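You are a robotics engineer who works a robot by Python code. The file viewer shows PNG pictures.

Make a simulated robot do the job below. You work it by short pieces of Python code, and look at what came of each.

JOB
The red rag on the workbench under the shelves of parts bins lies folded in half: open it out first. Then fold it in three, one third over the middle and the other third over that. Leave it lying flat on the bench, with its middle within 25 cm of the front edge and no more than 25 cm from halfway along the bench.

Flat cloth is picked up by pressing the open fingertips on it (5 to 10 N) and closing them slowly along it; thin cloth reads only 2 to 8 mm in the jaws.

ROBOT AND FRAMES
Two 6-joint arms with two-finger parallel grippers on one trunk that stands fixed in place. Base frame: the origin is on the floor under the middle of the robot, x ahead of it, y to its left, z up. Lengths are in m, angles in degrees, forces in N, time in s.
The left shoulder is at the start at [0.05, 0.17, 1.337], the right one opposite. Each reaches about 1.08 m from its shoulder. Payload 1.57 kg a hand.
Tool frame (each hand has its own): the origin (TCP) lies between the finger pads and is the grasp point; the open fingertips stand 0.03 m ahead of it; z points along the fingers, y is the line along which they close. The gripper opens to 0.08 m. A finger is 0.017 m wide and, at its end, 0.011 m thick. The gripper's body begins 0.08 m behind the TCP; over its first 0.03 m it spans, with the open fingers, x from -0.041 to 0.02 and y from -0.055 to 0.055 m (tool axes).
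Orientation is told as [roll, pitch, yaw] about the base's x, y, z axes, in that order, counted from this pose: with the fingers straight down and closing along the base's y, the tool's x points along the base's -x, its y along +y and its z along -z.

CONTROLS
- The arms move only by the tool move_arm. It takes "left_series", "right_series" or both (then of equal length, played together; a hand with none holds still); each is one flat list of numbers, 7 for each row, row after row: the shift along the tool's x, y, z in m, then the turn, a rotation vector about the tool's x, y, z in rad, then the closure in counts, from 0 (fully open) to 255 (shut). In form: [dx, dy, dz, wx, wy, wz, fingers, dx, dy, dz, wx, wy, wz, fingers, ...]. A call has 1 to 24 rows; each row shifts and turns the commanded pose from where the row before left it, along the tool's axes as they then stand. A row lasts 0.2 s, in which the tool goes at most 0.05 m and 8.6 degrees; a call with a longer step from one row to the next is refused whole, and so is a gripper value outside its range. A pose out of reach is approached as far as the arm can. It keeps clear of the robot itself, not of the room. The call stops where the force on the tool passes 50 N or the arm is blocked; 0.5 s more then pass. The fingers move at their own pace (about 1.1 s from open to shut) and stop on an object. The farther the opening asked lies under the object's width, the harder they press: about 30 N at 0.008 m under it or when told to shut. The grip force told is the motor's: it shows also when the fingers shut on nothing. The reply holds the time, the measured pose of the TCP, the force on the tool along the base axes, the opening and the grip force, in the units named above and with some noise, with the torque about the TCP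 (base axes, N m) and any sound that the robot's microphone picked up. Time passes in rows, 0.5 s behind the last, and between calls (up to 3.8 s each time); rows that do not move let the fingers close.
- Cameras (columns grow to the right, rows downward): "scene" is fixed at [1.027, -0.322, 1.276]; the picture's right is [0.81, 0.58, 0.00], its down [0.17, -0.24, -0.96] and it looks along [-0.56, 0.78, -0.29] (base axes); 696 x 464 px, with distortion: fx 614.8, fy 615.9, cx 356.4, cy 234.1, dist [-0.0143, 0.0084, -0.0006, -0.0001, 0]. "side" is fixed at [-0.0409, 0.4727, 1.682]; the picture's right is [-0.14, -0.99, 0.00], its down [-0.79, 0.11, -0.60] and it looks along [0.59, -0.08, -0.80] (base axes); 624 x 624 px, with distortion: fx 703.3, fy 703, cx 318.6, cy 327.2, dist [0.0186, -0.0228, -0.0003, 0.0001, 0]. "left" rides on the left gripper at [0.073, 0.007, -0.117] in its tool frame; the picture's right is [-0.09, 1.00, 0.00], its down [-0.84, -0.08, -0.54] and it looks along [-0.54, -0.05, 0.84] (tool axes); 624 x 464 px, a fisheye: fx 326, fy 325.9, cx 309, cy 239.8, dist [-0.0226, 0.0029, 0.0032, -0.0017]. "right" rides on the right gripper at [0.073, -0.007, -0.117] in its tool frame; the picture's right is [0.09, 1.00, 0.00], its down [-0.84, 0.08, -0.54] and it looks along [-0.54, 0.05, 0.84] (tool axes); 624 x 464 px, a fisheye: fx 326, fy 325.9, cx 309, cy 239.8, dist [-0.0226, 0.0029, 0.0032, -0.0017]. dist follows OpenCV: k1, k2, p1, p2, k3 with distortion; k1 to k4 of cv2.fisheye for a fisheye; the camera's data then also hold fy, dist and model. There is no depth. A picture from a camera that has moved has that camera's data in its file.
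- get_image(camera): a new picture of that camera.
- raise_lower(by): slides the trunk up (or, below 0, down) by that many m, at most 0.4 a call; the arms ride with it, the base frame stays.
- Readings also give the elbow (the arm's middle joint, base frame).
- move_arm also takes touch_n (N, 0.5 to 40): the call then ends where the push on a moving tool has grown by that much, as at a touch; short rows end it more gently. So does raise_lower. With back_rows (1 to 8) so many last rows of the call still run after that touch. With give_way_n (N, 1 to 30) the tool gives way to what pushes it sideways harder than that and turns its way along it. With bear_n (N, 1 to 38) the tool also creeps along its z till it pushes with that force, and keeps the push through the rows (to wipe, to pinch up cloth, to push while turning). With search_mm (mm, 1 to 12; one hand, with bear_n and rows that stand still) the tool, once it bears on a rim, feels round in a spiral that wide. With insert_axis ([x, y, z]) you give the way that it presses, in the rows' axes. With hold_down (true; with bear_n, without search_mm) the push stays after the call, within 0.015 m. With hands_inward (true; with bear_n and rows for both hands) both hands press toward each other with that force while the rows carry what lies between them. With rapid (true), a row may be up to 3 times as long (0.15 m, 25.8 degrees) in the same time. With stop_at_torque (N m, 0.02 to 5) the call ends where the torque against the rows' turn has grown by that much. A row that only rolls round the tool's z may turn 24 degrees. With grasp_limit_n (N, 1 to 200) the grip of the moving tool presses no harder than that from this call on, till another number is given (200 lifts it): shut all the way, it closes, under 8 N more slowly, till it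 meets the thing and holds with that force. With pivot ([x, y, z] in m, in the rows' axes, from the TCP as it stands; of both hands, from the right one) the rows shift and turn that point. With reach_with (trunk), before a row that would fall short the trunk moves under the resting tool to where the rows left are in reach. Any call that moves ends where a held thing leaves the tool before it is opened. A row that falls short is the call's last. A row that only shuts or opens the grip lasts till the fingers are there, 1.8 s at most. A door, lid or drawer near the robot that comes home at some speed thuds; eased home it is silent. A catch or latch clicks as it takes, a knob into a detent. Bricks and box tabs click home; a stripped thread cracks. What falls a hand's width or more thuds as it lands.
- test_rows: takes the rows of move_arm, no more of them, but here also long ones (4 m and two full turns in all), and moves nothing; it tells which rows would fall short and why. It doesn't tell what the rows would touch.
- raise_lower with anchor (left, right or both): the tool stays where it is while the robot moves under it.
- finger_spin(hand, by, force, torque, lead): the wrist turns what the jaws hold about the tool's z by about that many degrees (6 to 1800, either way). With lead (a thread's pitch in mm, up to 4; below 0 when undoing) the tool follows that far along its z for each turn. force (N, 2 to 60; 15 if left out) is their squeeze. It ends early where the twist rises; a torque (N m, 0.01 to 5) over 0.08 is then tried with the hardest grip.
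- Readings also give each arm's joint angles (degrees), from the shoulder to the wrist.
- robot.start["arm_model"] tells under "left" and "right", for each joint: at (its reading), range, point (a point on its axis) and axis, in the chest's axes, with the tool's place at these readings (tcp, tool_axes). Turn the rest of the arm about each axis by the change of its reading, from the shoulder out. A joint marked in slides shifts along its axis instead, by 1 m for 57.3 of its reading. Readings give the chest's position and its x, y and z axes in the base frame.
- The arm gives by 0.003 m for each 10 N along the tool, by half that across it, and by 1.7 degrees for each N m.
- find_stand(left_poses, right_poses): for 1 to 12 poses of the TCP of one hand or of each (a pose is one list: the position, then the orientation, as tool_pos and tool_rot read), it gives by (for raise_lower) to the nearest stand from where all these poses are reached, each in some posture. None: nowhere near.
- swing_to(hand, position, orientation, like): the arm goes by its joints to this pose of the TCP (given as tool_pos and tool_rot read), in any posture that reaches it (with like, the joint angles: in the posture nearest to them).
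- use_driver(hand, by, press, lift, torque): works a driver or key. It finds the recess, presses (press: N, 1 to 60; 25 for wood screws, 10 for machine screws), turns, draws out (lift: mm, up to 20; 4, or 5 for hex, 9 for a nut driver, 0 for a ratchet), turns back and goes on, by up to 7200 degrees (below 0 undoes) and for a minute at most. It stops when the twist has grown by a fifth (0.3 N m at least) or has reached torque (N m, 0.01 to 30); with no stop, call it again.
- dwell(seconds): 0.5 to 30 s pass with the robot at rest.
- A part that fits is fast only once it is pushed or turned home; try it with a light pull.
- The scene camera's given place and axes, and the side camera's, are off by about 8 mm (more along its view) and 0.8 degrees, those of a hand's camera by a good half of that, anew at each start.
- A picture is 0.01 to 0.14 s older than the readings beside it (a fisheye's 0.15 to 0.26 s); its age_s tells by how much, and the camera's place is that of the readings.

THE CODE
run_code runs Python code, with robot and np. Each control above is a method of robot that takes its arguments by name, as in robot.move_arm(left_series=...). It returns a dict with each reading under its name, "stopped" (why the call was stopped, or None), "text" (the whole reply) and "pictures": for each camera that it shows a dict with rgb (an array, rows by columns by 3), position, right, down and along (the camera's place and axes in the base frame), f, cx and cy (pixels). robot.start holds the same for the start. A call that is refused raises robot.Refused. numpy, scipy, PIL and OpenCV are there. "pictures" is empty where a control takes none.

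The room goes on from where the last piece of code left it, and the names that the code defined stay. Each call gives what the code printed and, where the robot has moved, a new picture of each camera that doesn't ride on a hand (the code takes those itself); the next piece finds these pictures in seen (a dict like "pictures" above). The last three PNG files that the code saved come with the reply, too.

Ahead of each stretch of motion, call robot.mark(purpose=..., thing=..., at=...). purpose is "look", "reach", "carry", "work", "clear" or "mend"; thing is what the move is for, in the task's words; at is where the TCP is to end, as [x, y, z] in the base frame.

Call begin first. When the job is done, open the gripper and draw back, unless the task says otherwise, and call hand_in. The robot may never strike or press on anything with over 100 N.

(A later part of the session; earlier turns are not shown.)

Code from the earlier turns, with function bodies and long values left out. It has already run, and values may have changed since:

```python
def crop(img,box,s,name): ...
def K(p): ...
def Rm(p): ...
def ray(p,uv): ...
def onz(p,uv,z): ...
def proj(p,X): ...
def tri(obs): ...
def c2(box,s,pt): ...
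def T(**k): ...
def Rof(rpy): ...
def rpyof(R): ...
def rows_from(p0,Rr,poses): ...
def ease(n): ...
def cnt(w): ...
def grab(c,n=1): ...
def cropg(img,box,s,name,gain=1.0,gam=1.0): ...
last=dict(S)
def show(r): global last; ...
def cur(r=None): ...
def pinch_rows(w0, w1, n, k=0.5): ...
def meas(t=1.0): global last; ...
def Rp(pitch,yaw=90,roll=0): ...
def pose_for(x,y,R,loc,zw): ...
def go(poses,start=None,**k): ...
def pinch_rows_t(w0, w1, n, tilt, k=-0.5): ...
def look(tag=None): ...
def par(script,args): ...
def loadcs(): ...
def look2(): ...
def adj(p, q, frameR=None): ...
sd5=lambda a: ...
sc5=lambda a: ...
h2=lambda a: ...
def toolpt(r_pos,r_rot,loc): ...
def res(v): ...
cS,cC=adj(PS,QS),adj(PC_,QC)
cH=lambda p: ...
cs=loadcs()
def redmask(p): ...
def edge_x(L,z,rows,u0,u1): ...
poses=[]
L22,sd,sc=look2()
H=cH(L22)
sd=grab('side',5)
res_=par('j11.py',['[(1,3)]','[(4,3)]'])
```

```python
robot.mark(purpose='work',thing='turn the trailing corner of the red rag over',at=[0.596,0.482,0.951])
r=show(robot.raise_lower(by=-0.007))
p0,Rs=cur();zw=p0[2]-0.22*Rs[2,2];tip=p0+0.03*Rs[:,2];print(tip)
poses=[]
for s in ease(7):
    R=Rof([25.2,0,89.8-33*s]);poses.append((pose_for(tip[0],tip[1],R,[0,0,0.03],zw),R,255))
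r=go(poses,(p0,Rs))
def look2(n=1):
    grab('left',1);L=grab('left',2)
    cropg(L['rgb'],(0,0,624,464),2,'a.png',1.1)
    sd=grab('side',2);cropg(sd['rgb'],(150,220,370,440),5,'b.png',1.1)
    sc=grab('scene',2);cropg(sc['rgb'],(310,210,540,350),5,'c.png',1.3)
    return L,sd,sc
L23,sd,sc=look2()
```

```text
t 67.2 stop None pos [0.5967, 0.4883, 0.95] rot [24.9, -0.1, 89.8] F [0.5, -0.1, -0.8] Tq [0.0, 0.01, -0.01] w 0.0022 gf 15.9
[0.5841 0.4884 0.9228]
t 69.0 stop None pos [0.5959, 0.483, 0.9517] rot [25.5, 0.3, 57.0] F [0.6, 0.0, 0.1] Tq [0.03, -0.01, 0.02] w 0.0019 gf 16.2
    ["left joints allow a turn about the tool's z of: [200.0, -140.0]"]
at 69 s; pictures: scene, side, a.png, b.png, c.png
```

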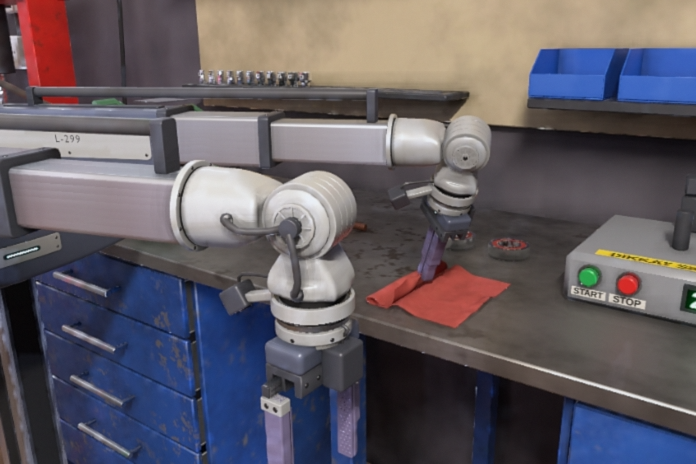

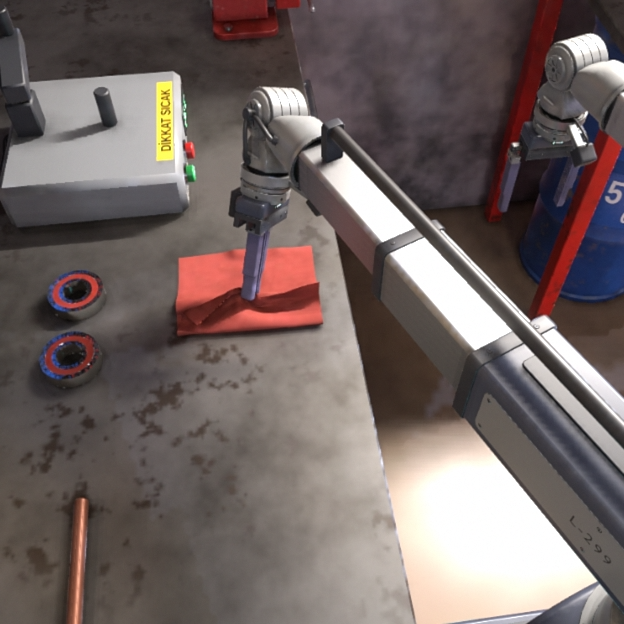

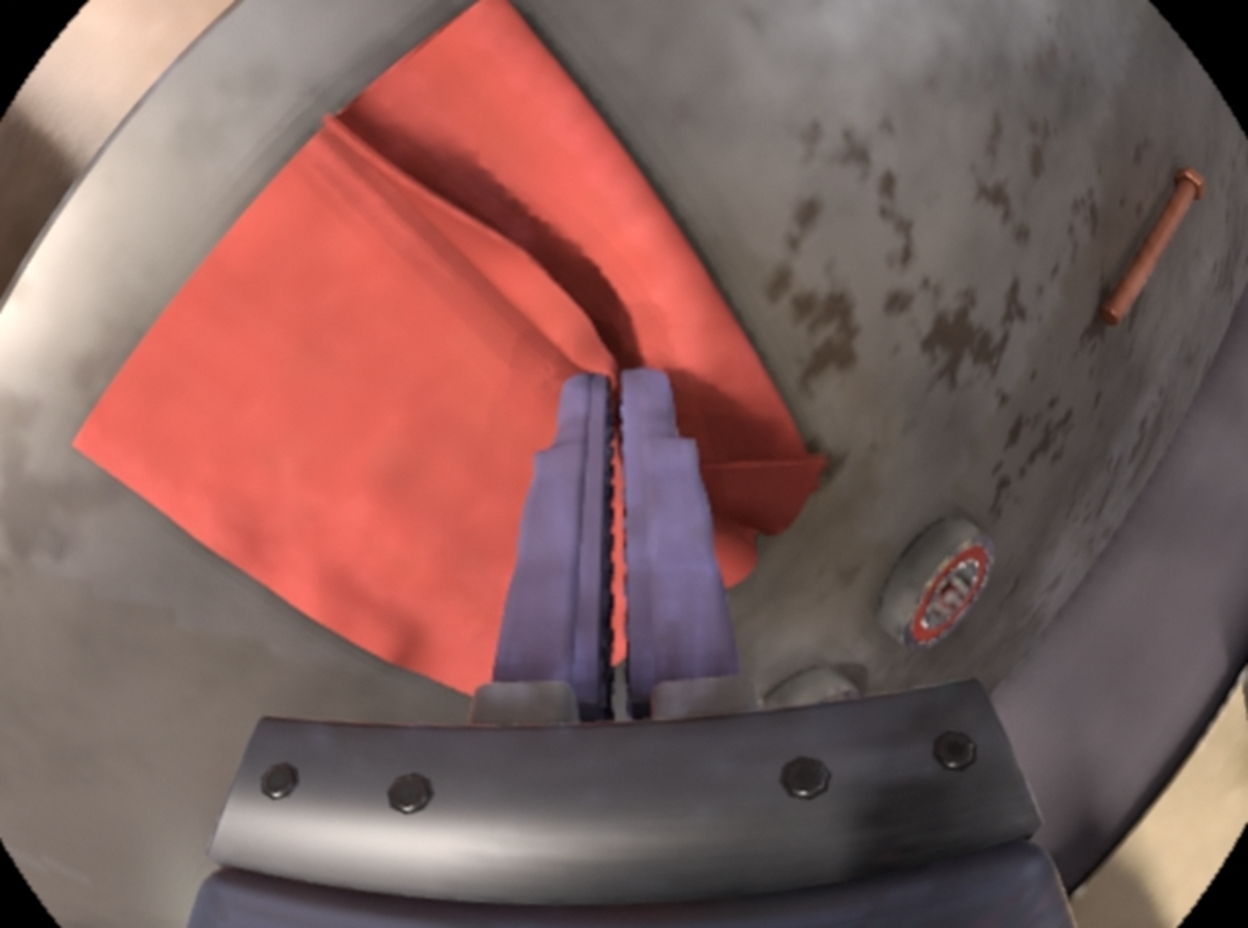

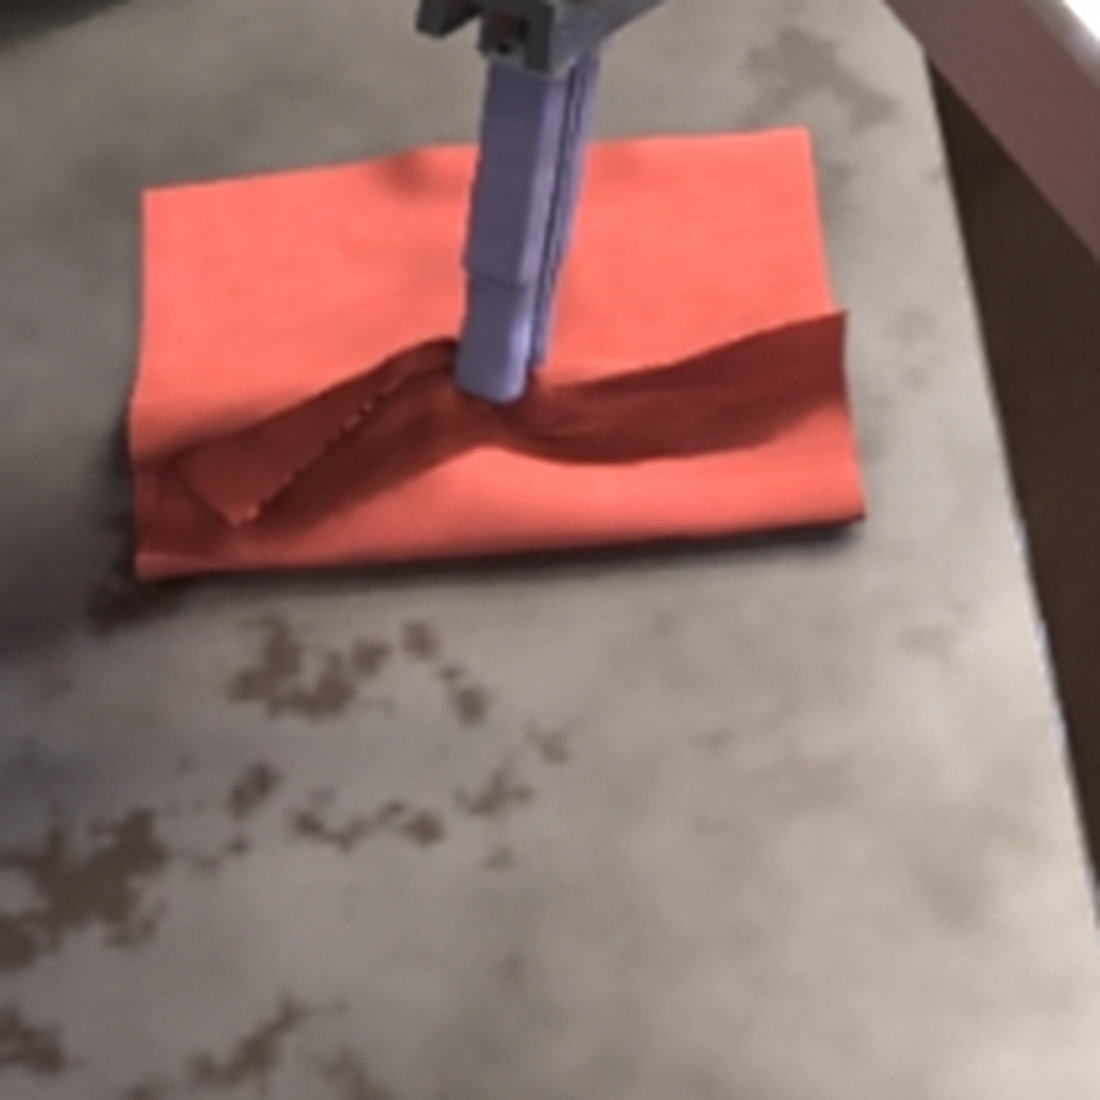

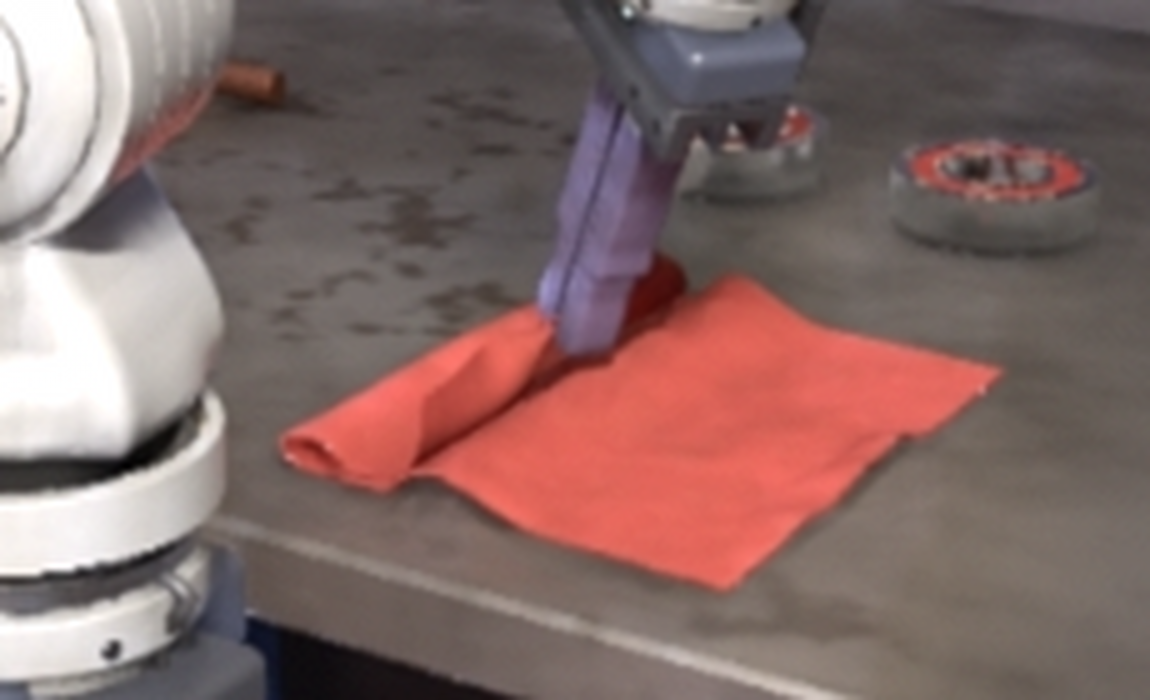

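```python
robot.mark(purpose='clear',thing='near third of the red rag',at=[0.645,0.49,0.951])
p0,Rs=cur()
poses=[]
for dx,dy,w in [(0.003,0,0.008),(0.008,0.001,0.016),(0.014,0.002,0.022),(0.022,0.004,0.022),(0.030,0.006,0.022),(0.038,0.008,0.022),(0.046,0.010,0.022),(0.052,0.011,0.022)]:
    poses.append((p0+[dx,dy,0],Rs,cnt(w)))
r=go(poses,(p0,Rs))
L24,sd,sc=look2()
```

```text
t 71.4 stop None pos [0.6467, 0.495, 0.9511] rot [25.3, 0.1, 57.1] F [0.1, -0.1, 0.0] Tq [-0.03, -0.02, 0.0] w 0.0227 gf 0.0
    ["left joints allow a turn about the tool's z of: [200.0, -140.0]"]
at 71 s; pictures: scene, side, a.png, b.png, c.png
```

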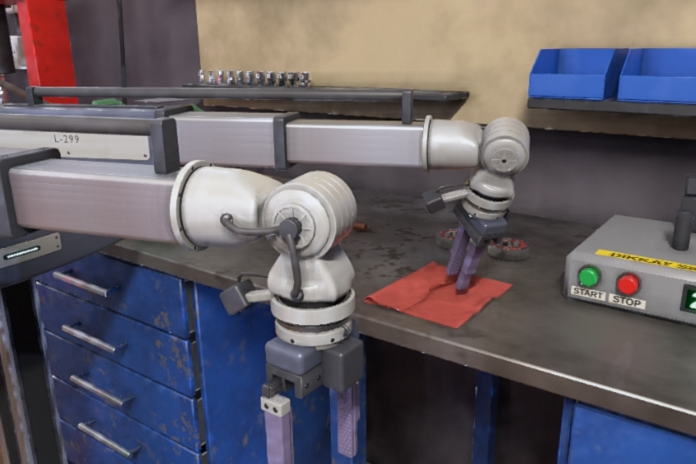

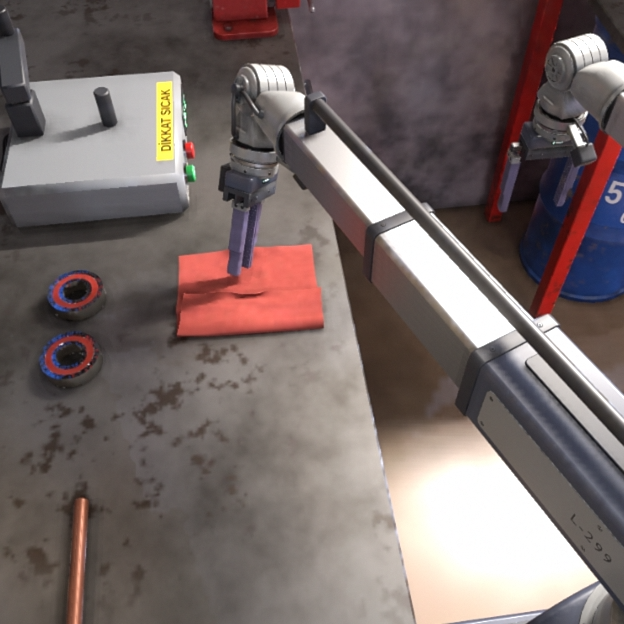

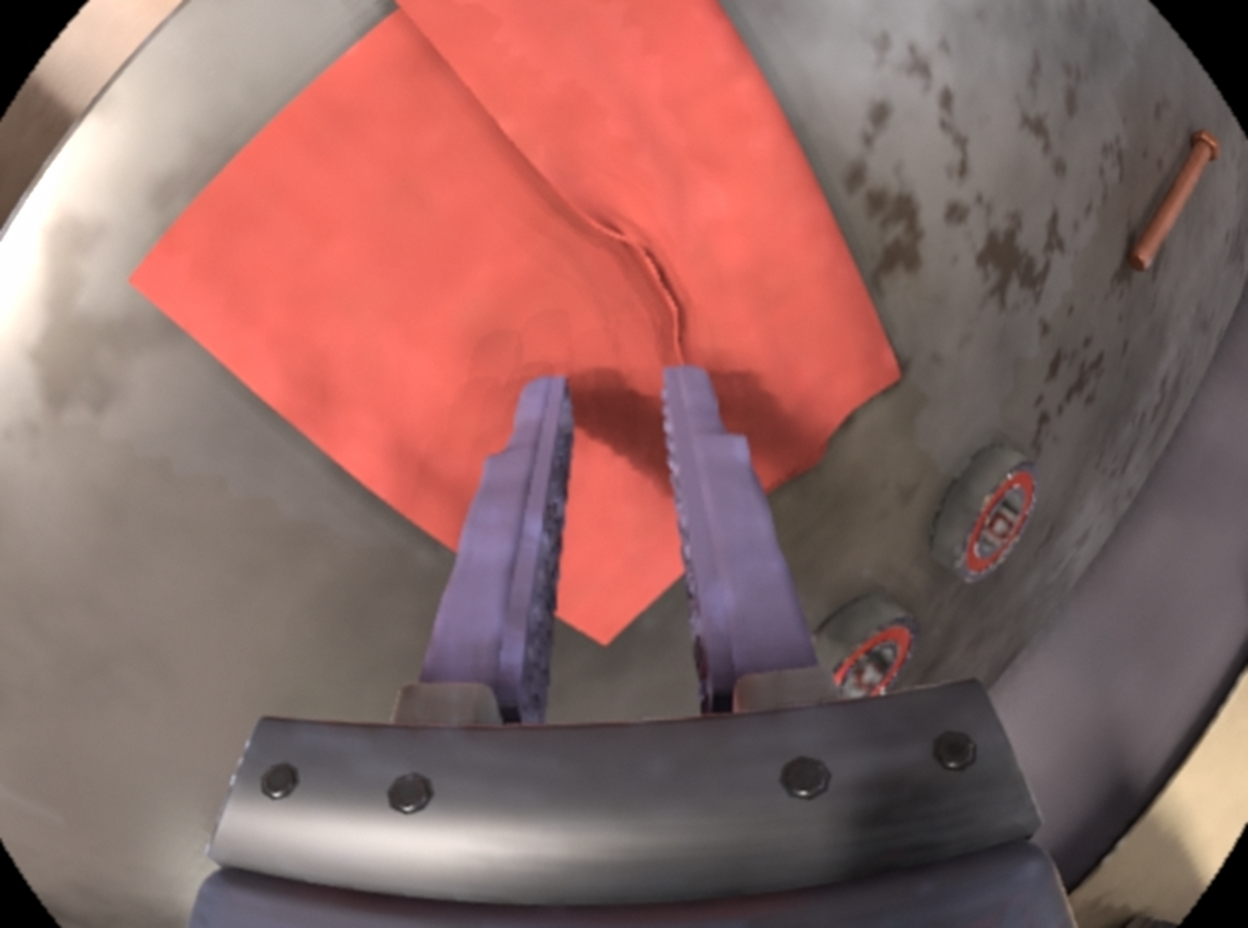

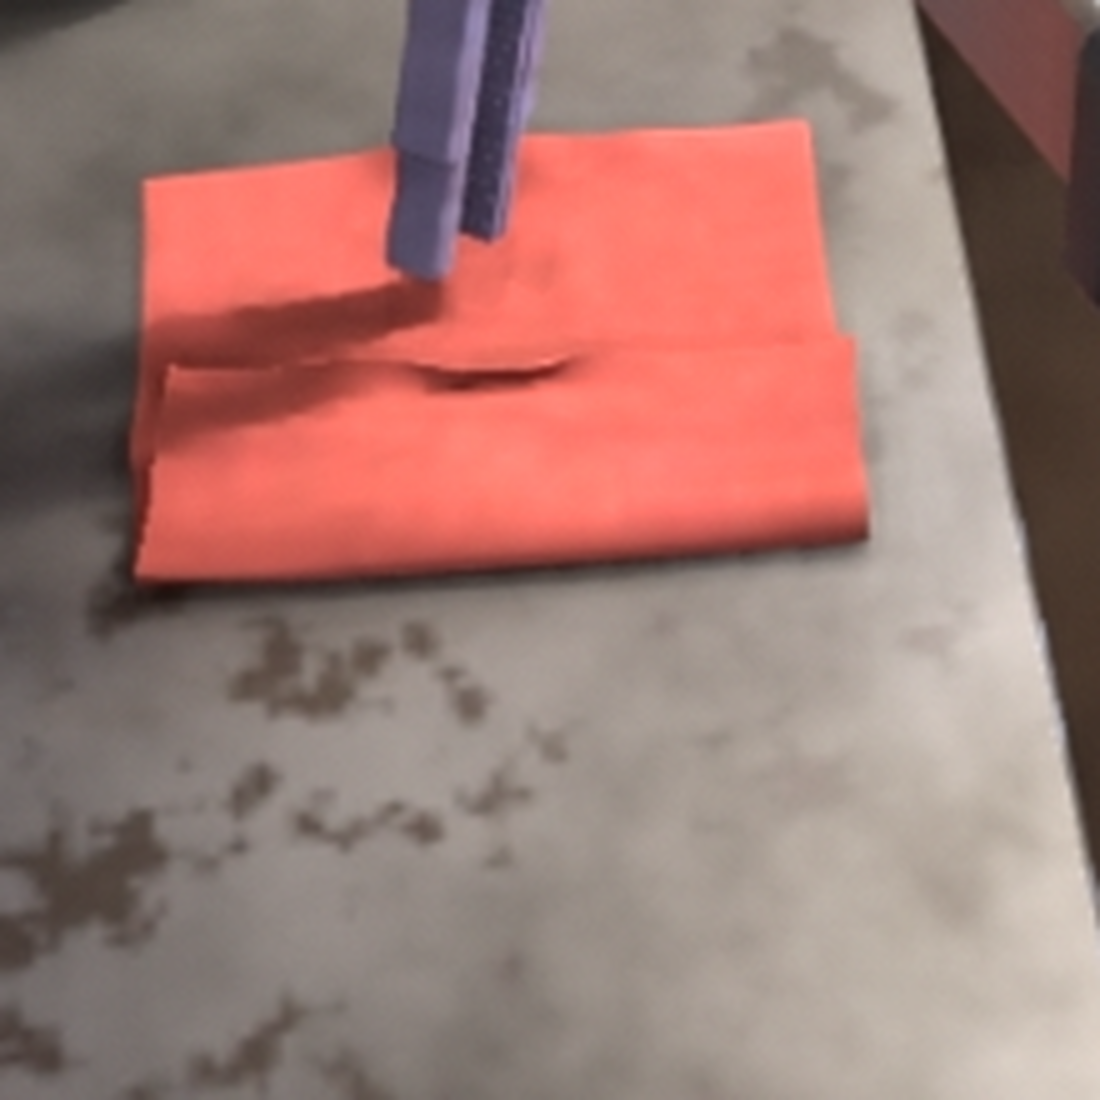

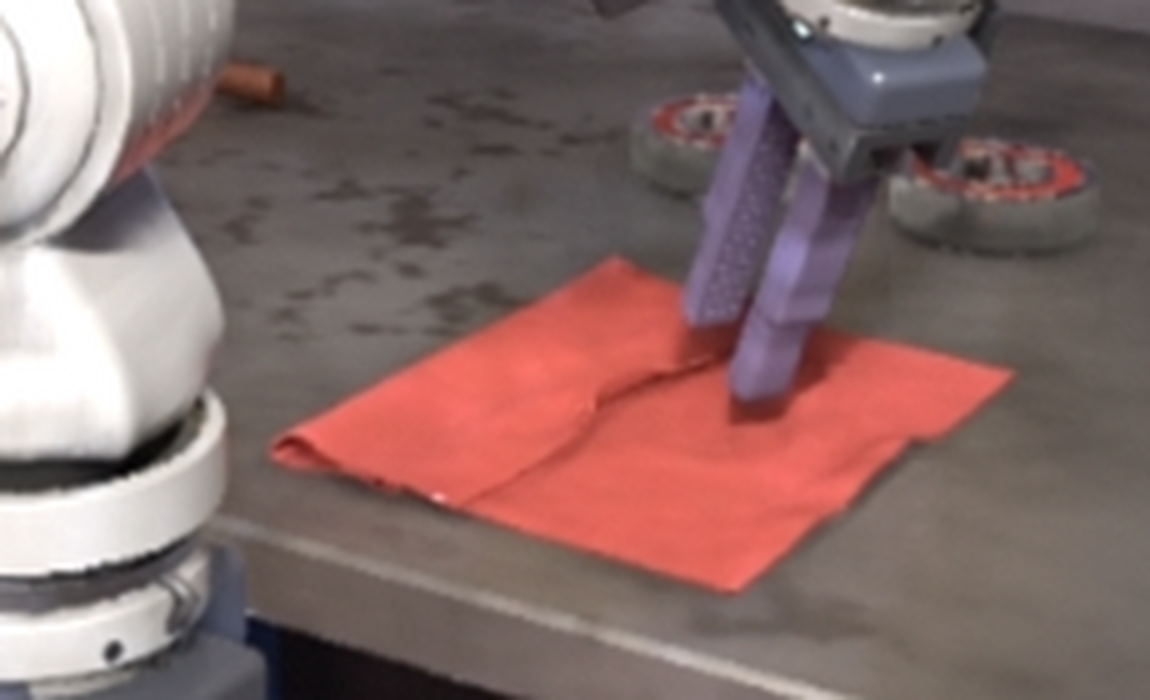

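```python
H=cH(L24)
print('front nose',tri([(cS,sd5((868,538))),(cC,sc5((271,452)))]))
print('back nose',tri([(cS,sd5((136,578))),(H,h2((901,377)))]))
print('flap front corner',tri([(cS,sd5((853,337))),(cC,sc5((456,508)))]), onz(cS,[sd5((853,337))],0.903))
print('flap back corner',onz(cS,[sd5((168,366))],0.905))
print('far front',tri([(cS,sd5((806,121))),(H,h2((129,281))),(cC,sc5((735,595)))]))
print('far back',tri([(cS,sd5((144,181))),(H,h2((606,646))),(cC,sc5((1016,373)))]))
print('kink',tri([(cS,sd5((490,371))),(H,h2((648,252)))]))
print('edge',onz(H,h2([(400,8),(500,130),(575,210)]),0.903))
sc=grab('scene',5);cropg(sc['rgb'],(355,250,520,335),8,'a.png',1.4)
```

```text
front nose (array([0.5328, 0.3953, 0.9021]), [array([-0.2, -0.1]), array([-0.2,  0.1])])
back nose (array([0.5461, 0.5945, 0.9065]), [array([-0.4, -0.4]), array([-0.2, -0.9])])
flap front corner (array([0.6031, 0.3892, 0.9037]), [array([-0.1, -0.1]), array([-0.1,  0.1])]) [[0.6035 0.3891 0.903 ]]
flap back corner [[0.6204 0.5835 0.905 ]]
far front (array([0.6937, 0.3903, 0.8998]), [array([ 0.1, -0.6]), array([ 1.7, -1.5]), array([0.2, 0.3])])
far back (array([0.6978, 0.5885, 0.9005]), [array([ 0.5, -0.3]), array([ 1.9, -0.7]), array([0.6, 0.4])])
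kink (array([0.6014, 0.4891, 0.9058]), [array([2.9, 1.2]), array([3.1, 7.3])])
edge [[0.6059 0.3936 0.903 ]
 [0.6085 0.4337 0.903 ]
 [0.6076 0.4627 0.903 ]]
at 71 s; pictures: a.png
```

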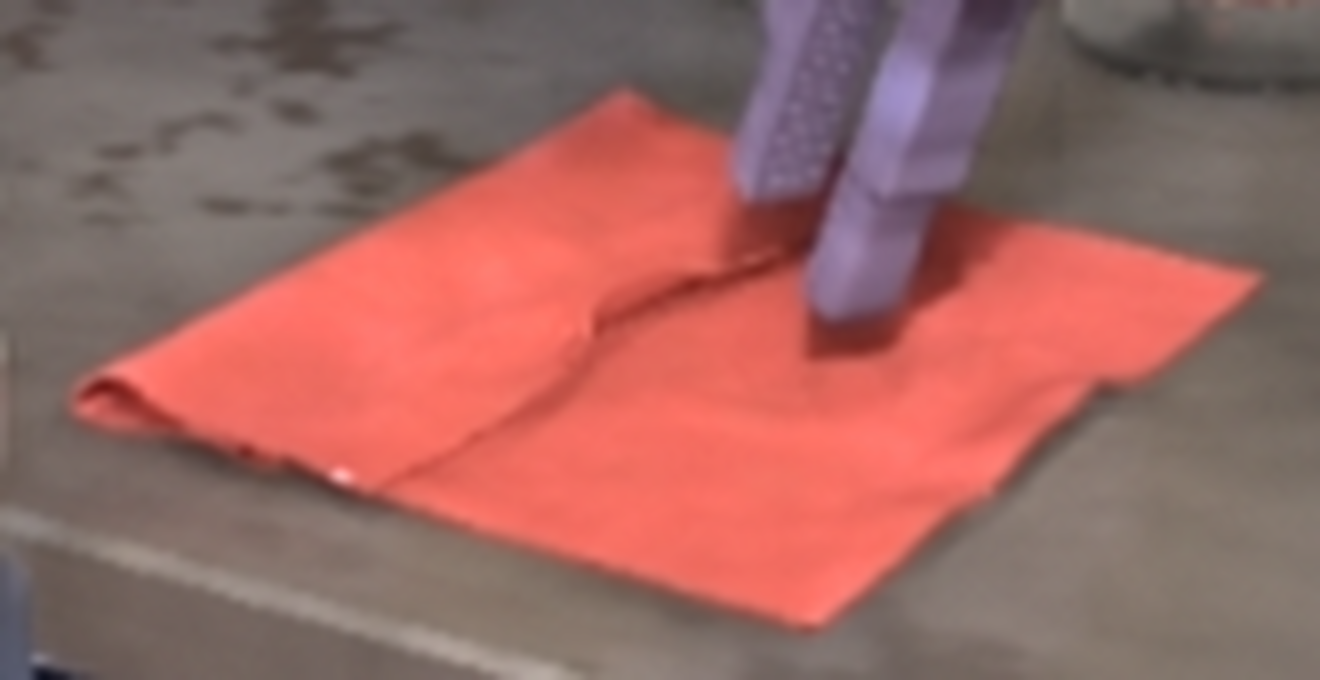

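```python
open('j12.py','w').write(r'''
from fl import *
out=[]
z=lambda t:0.25*(1-np.cos(np.radians(t)))
for m,nc in eval(sys.argv[1]):
    c0=new(m);u=c0.uv[:,0];r=0.005;s=u-(0.159-np.pi*r/2);ph=np.clip(s/r,0,np.pi);k=s>0
    c0.x[k,0]+=(r*np.sin(ph)-np.maximum(s-np.pi*r,0)-s)[k];c0.x[k,2]=(r*(1-np.cos(ph)))[k];c0.run(0.4)
    jj,x0=cs.pleat(c0,nc,0.3);c0.run(0.1)
    h=(np.array([x0,0,0.003]),cs.HR(0),0.008);c0.grasp(h,jj);xe=0.147-x0;S=xe-x0
    base=[(0,0,0.003),(0,0,0.007),(.08,15,0.007),(.25,23.5,0.007),(.5,25,0.007)]
    for name,ks in [('25',base+[(.75,25,.007),(1,25,.007),(1,25,0.0)]),
                    ('38',base+[(.65,27,.007),(.65,27,-.007),(.85,33,-.007),(1,37,-.007),(1,37,-.028)]),
                    ('50',base+[(.6,28,.007),(.6,28,-.012),(.8,39,-.012),(.8,39,-.035),(1,48,-.035),(1,48,-.059)]),
                    ('hi45',[(0,0,0.003),(0,0,0.005),(.08,14,0.005),(.25,24,0.005),(.5,33,0.005),(.75,39,0.005),(.9,40,0.005),(.9,40,-0.025),(1,40,-0.025),(1,40,-0.036)])]:
        c=copy.deepcopy(c0);keys=[[x0+S*a,0,z(t)+dz,t,.008] for a,t,dz in ks]
        play(c,keys,90);x2=c.x.copy();c.held=None;e=keys[-1]
        e2=[e[0]+0.012,0,e[2],e[3],0.022];e3=[e[0]+0.05,0,e[2]+0.002,e[3],0.022]
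        c.run(0.4,cs.path([e,e2]));c.run(0.5,cs.path([e2,e3]));c.run(0.3);print(m,nc,name,rep(c))
        out+=[cs.draw(c,x2,'obl',**kw),cs.draw(c,None,'top',**kw)]
pickle.dump(out,open(sys.argv[2],'wb'))
''')
res_=par('j12.py',['[(1,3),(2,2)]','[(2,3),(4,3)]'])
cs.sheet(res_[0],4,'a.png');cs.sheet(res_[1],4,'b.png')
```

```text
1 3 25 [102 101 101  79  79  81  32]
1 3 38 [155 156 156  85  85  97  12]
1 3 50 [134 116 133  82  82  94  33]
1 3 hi45 [ 83 112  83  83  83  97  22]
2 2 25 [150 149 149  80  80  81  10]
2 2 38 [150 149 150  79  79  82  11]
2 2 50 [186 185 186 112 112 122  11]
2 2 hi45 [153 152 153  80  80  83  10]
 
2 3 25 [ 75 106  72  75  72  82  22]
2 3 38 [ 92 102  89  86  84  95  18]
2 3 50 [ 75 112  72  75  72  95  21]
2 3 hi45 [ 56 117  58  56  58  95  24]
4 3 25 [151 151 151  80  80  82   9]
4 3 38 [153 153 152  80  80  82  10]
4 3 50 [178 178 178 103 102 113  11]
4 3 hi45 [153 152 153  80  80  83  10]
at 71 s; pictures: a.png, b.png
```

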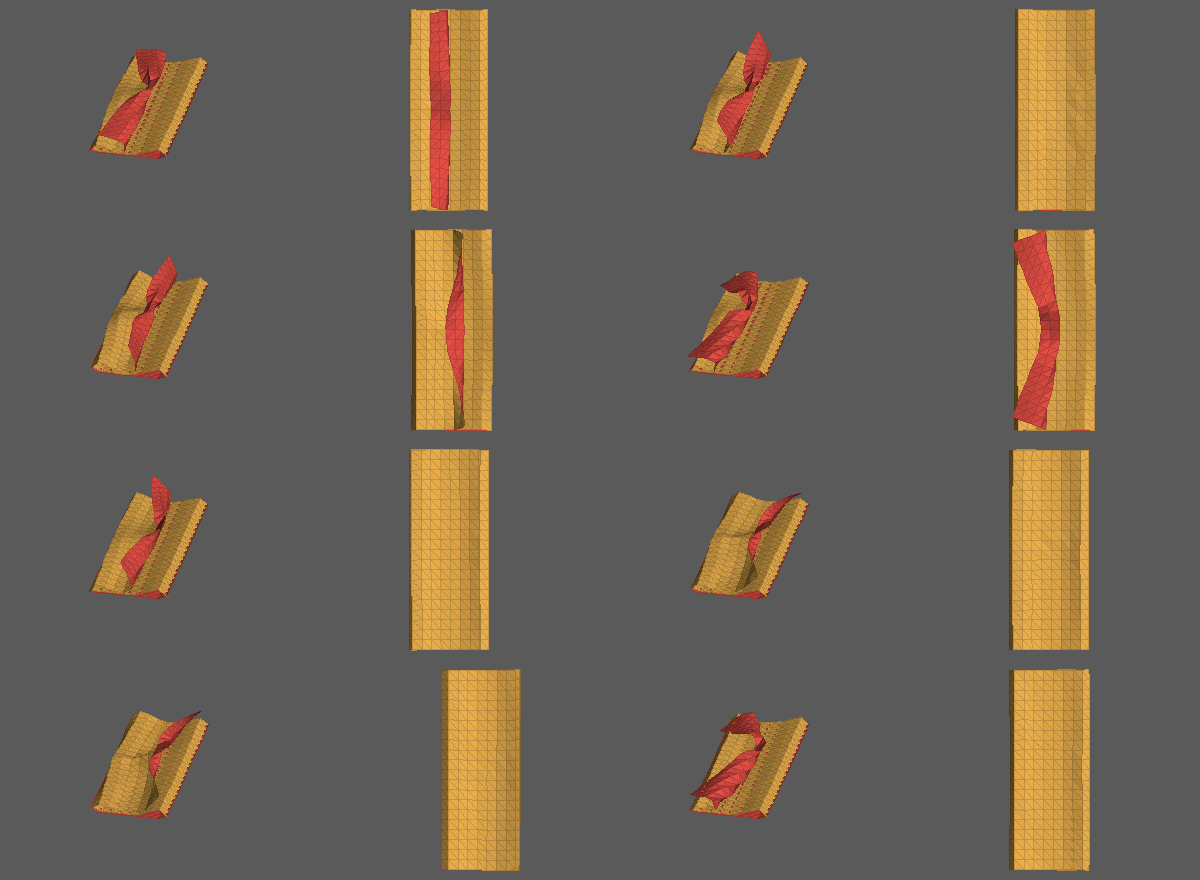

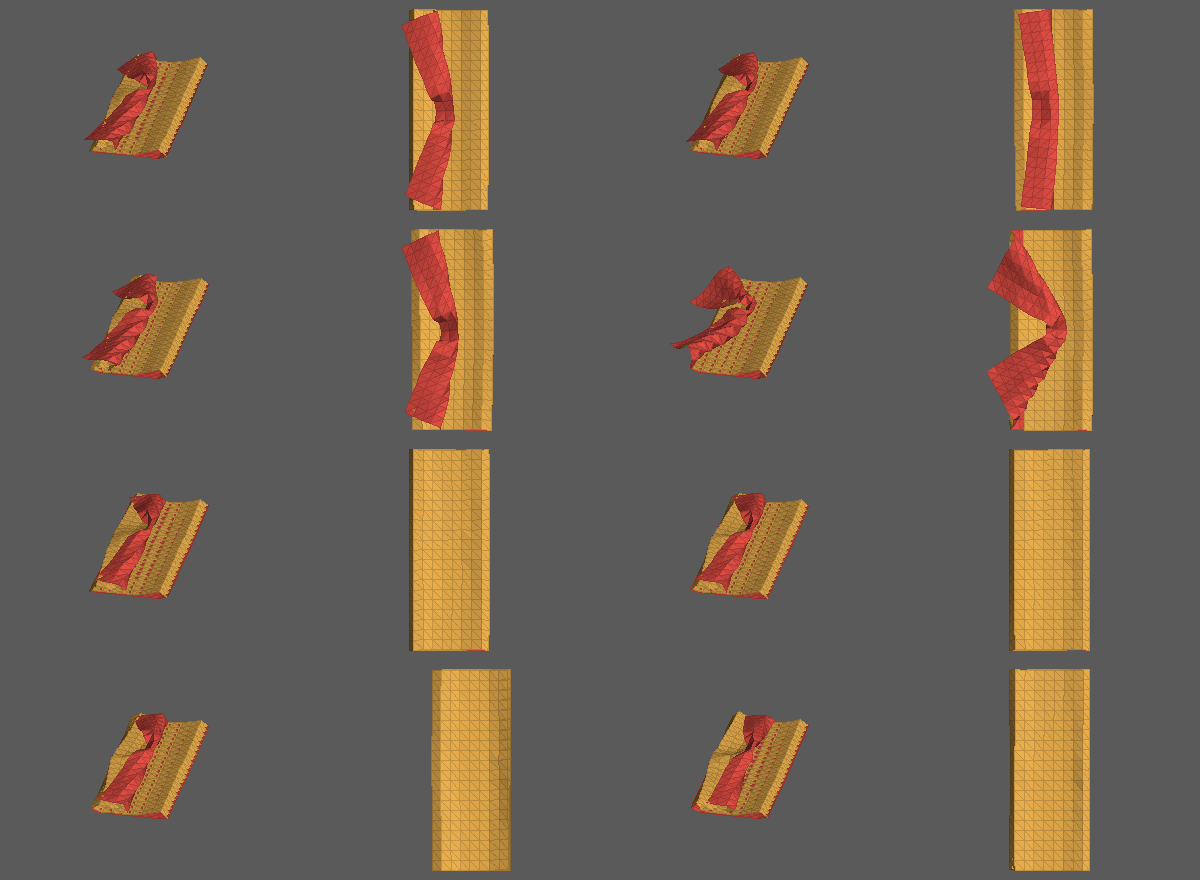

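```python
robot.mark(purpose='reach',thing='far edge of the red rag',at=[0.690,0.489,0.931])
r=show(robot.raise_lower(by=0.013))
p0,Rs=cur();zw=p0[2]-0.22*Rs[2,2]
f0=p0+Rs@np.array([0,0.011,0.03])
poses=[]
for s in ease(9):
    w=0.022+(0.030-0.022)*min(1,s*3);R=Rof([25.3+(1.3-25.3)*s,0,57.1+(89-57.1)*s]);q=f0[:2]+(np.array([0.676,0.489])-f0[:2])*s
    poses.append((pose_for(q[0],q[1],R,[0,w/2,0.03],zw),R,cnt(w)))
r=go(poses,(p0,Rs))
grab('left',1);L25=grab('left',3)
cropg(L25['rgb'],(0,0,624,464),2,'a.png',1.1)
cropg(L25['rgb'],(235,145,395,265),8,'b.png',1.1)
print(edge_x(L25,0.901,[40,80,130,160,175],340,200))
p0,Rs=cur();w=last['left_grip_width'];print('faces',p0+Rs@[0,w/2,0.03],p0+Rs@[0,-w/2,0.03])
```

```text
t 72.3 stop None pos [0.6457, 0.4948, 0.9639] rot [25.2, 0.1, 57.1] F [-0.9, -0.6, -0.3] Tq [-0.03, 0.0, 0.06] w 0.0227 gf 0.1
t 74.8 stop None pos [0.692, 0.4876, 0.9442] rot [1.5, 0.0, 88.8] F [-0.2, 0.2, 0.8] Tq [-0.01, -0.03, -0.01] w 0.0294 gf 0.0
    ["left joints allow a turn about the tool's z of: [230.0, -110.0]"]
[[0.6925 0.4072 0.901 ]
 [0.693  0.4272 0.901 ]
 [0.6943 0.4527 0.901 ]
 [0.695  0.4686 0.901 ]
 [0.6951 0.477  0.901 ]]
faces [0.6765 0.4879 0.9146] [0.7059 0.4873 0.9138]
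at 75 s; pictures: scene, side, a.png, b.png
```

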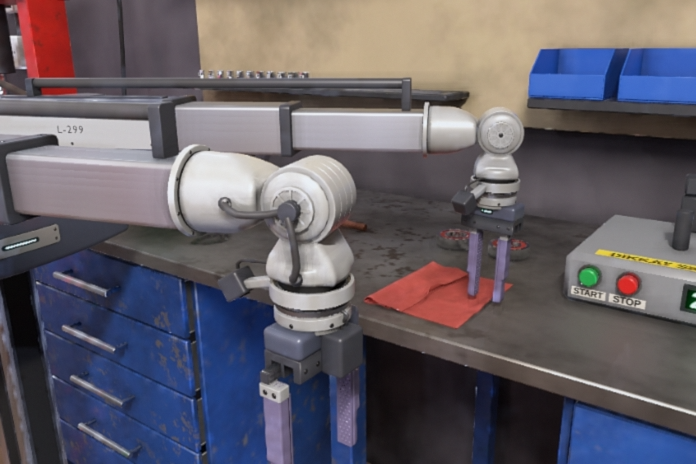

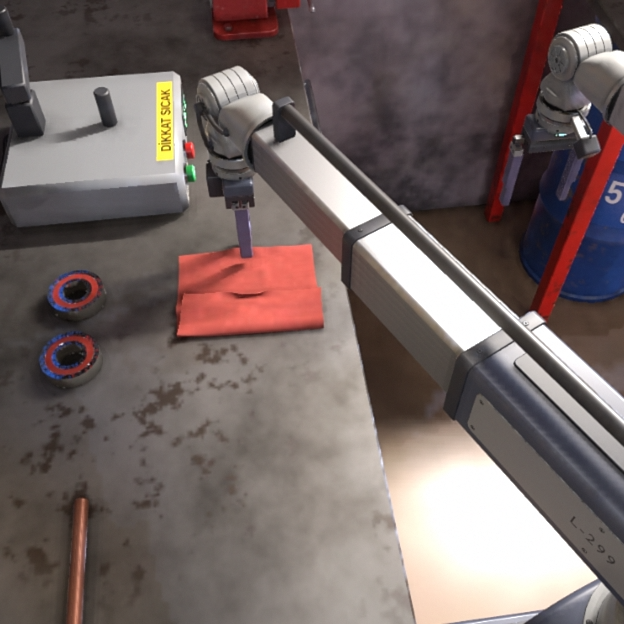

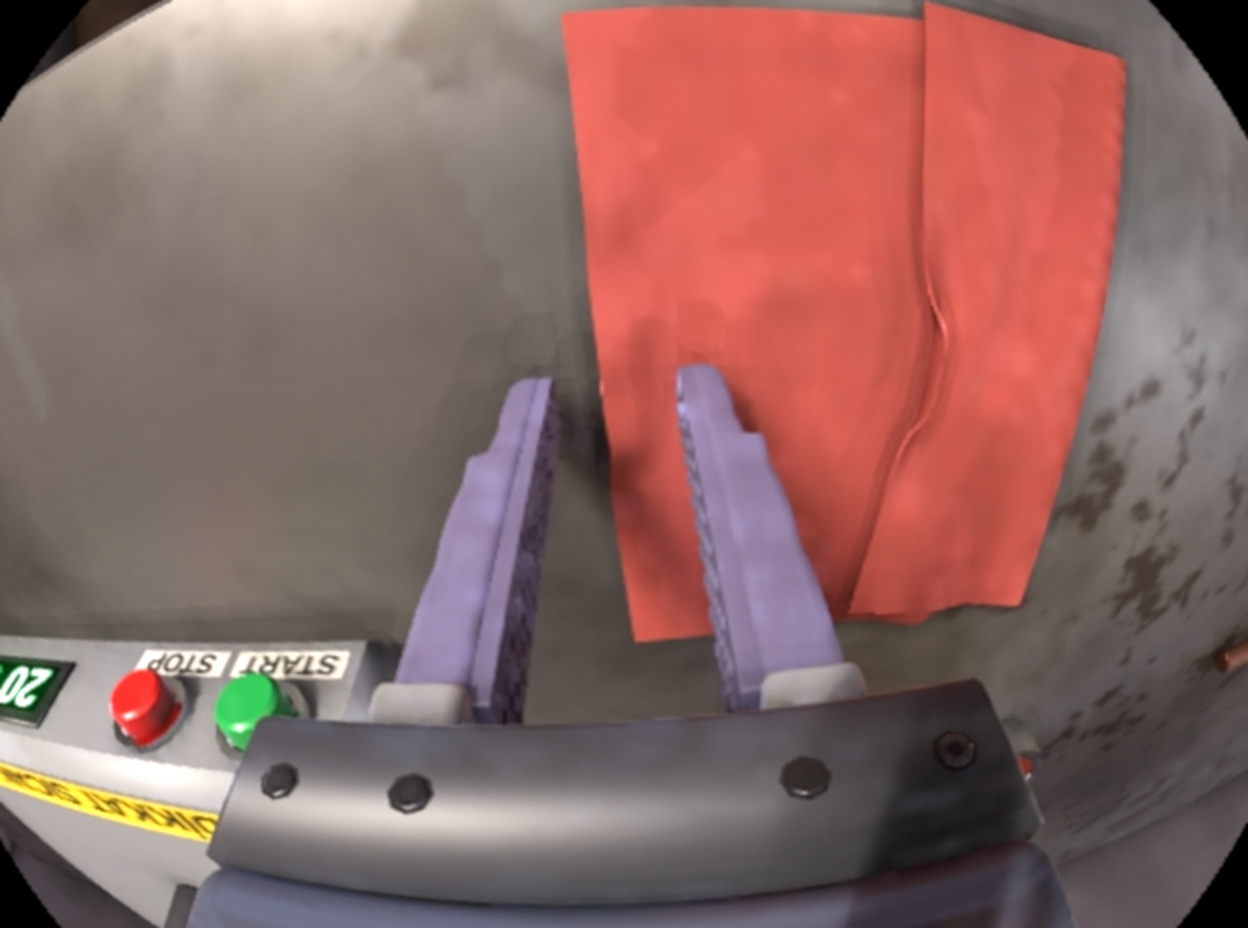

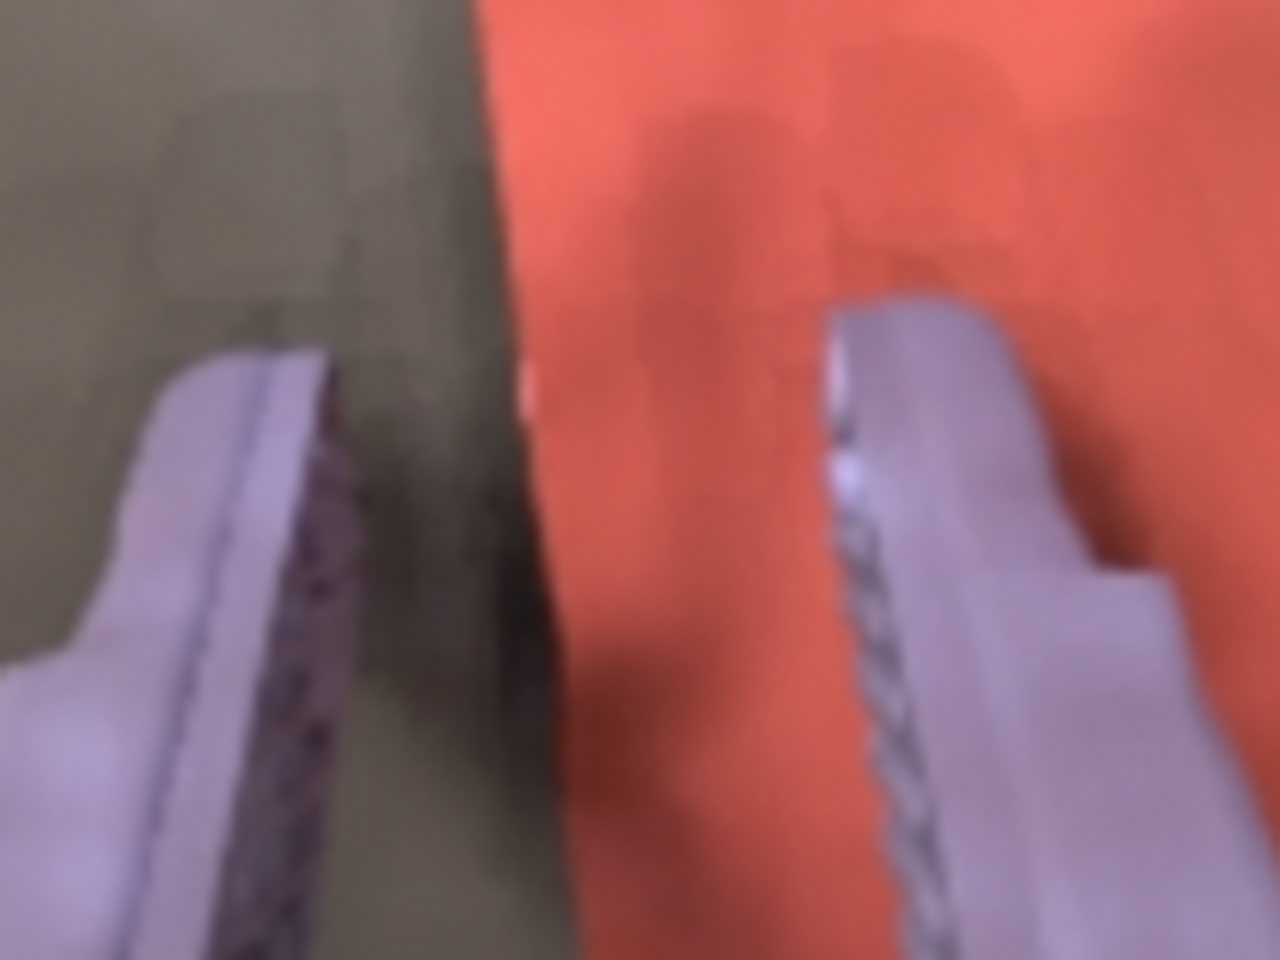

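```python
p0,Rs=cur()
r=go([(p0+[-0.0025,0.001,0],Rs,cnt(0.030))],(p0,Rs))
r=show(robot.raise_lower(by=-0.018,touch_n=3))
grab('left',1);L26=grab('left',2)
cropg(L26['rgb'],(235,145,395,265),8,'a.png',1.1)
robot.mark(purpose='work',thing='pinch up the far edge of the red rag',at=[0.677,0.489,0.931])
p0,Rs=cur();zw=p0[2]-0.22*Rs[2,2]
xi=(p0+Rs@[0,0.015,0.03])
if r['stopped']:
    poses=[]
    for w in (0.026,0.022,0.018,0.014):
        poses.append((pose_for(xi[0],xi[1],Rs,[0,w/2,0.03],zw),Rs,cnt(w)))
    r=go(poses,(p0,Rs))
grab('left',1);L27=grab('left',2)
cropg(L27['rgb'],(235,145,395,265),8,'b.png',1.1)
sc=grab('scene',3);cropg(sc['rgb'],(355,250,520,335),8,'c.png',1.4)
```

```text
t 75.3 stop None pos [0.6888, 0.4893, 0.9425] rot [1.6, 0.0, 88.9] F [-0.1, -1.2, 0.3] Tq [-0.01, 0.01, 0.05] w 0.0294 gf 0.0
    ["left joints allow a turn about the tool's z of: [230.0, -110.0]"]
t 77.0 stop the force on the tool changed by as much as was asked; the commanded pose is now the measured one pos [0.6883, 0.4887, 0.9302] rot [1.6, 0.0, 88.9] F [0.7, 0.2, 7.4] Tq [0.02, 0.06, -0.02] w 0.0295 gf 0.0
    ['stopped: the force on the tool changed by as much as was asked; the commanded pose is now the measured one']
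t 78.1 stop None pos [0.6814, 0.4885, 0.9312] rot [1.6, -0.2, 88.8] F [3.1, -0.3, 10.7] Tq [-0.01, 0.03, -0.04] w 0.0131 gf 0.1
    ["left joints allow a turn about the tool's z of: [230.0, -110.0]"]
at 78 s; pictures: scene, side, a.png, b.png, c.png
```

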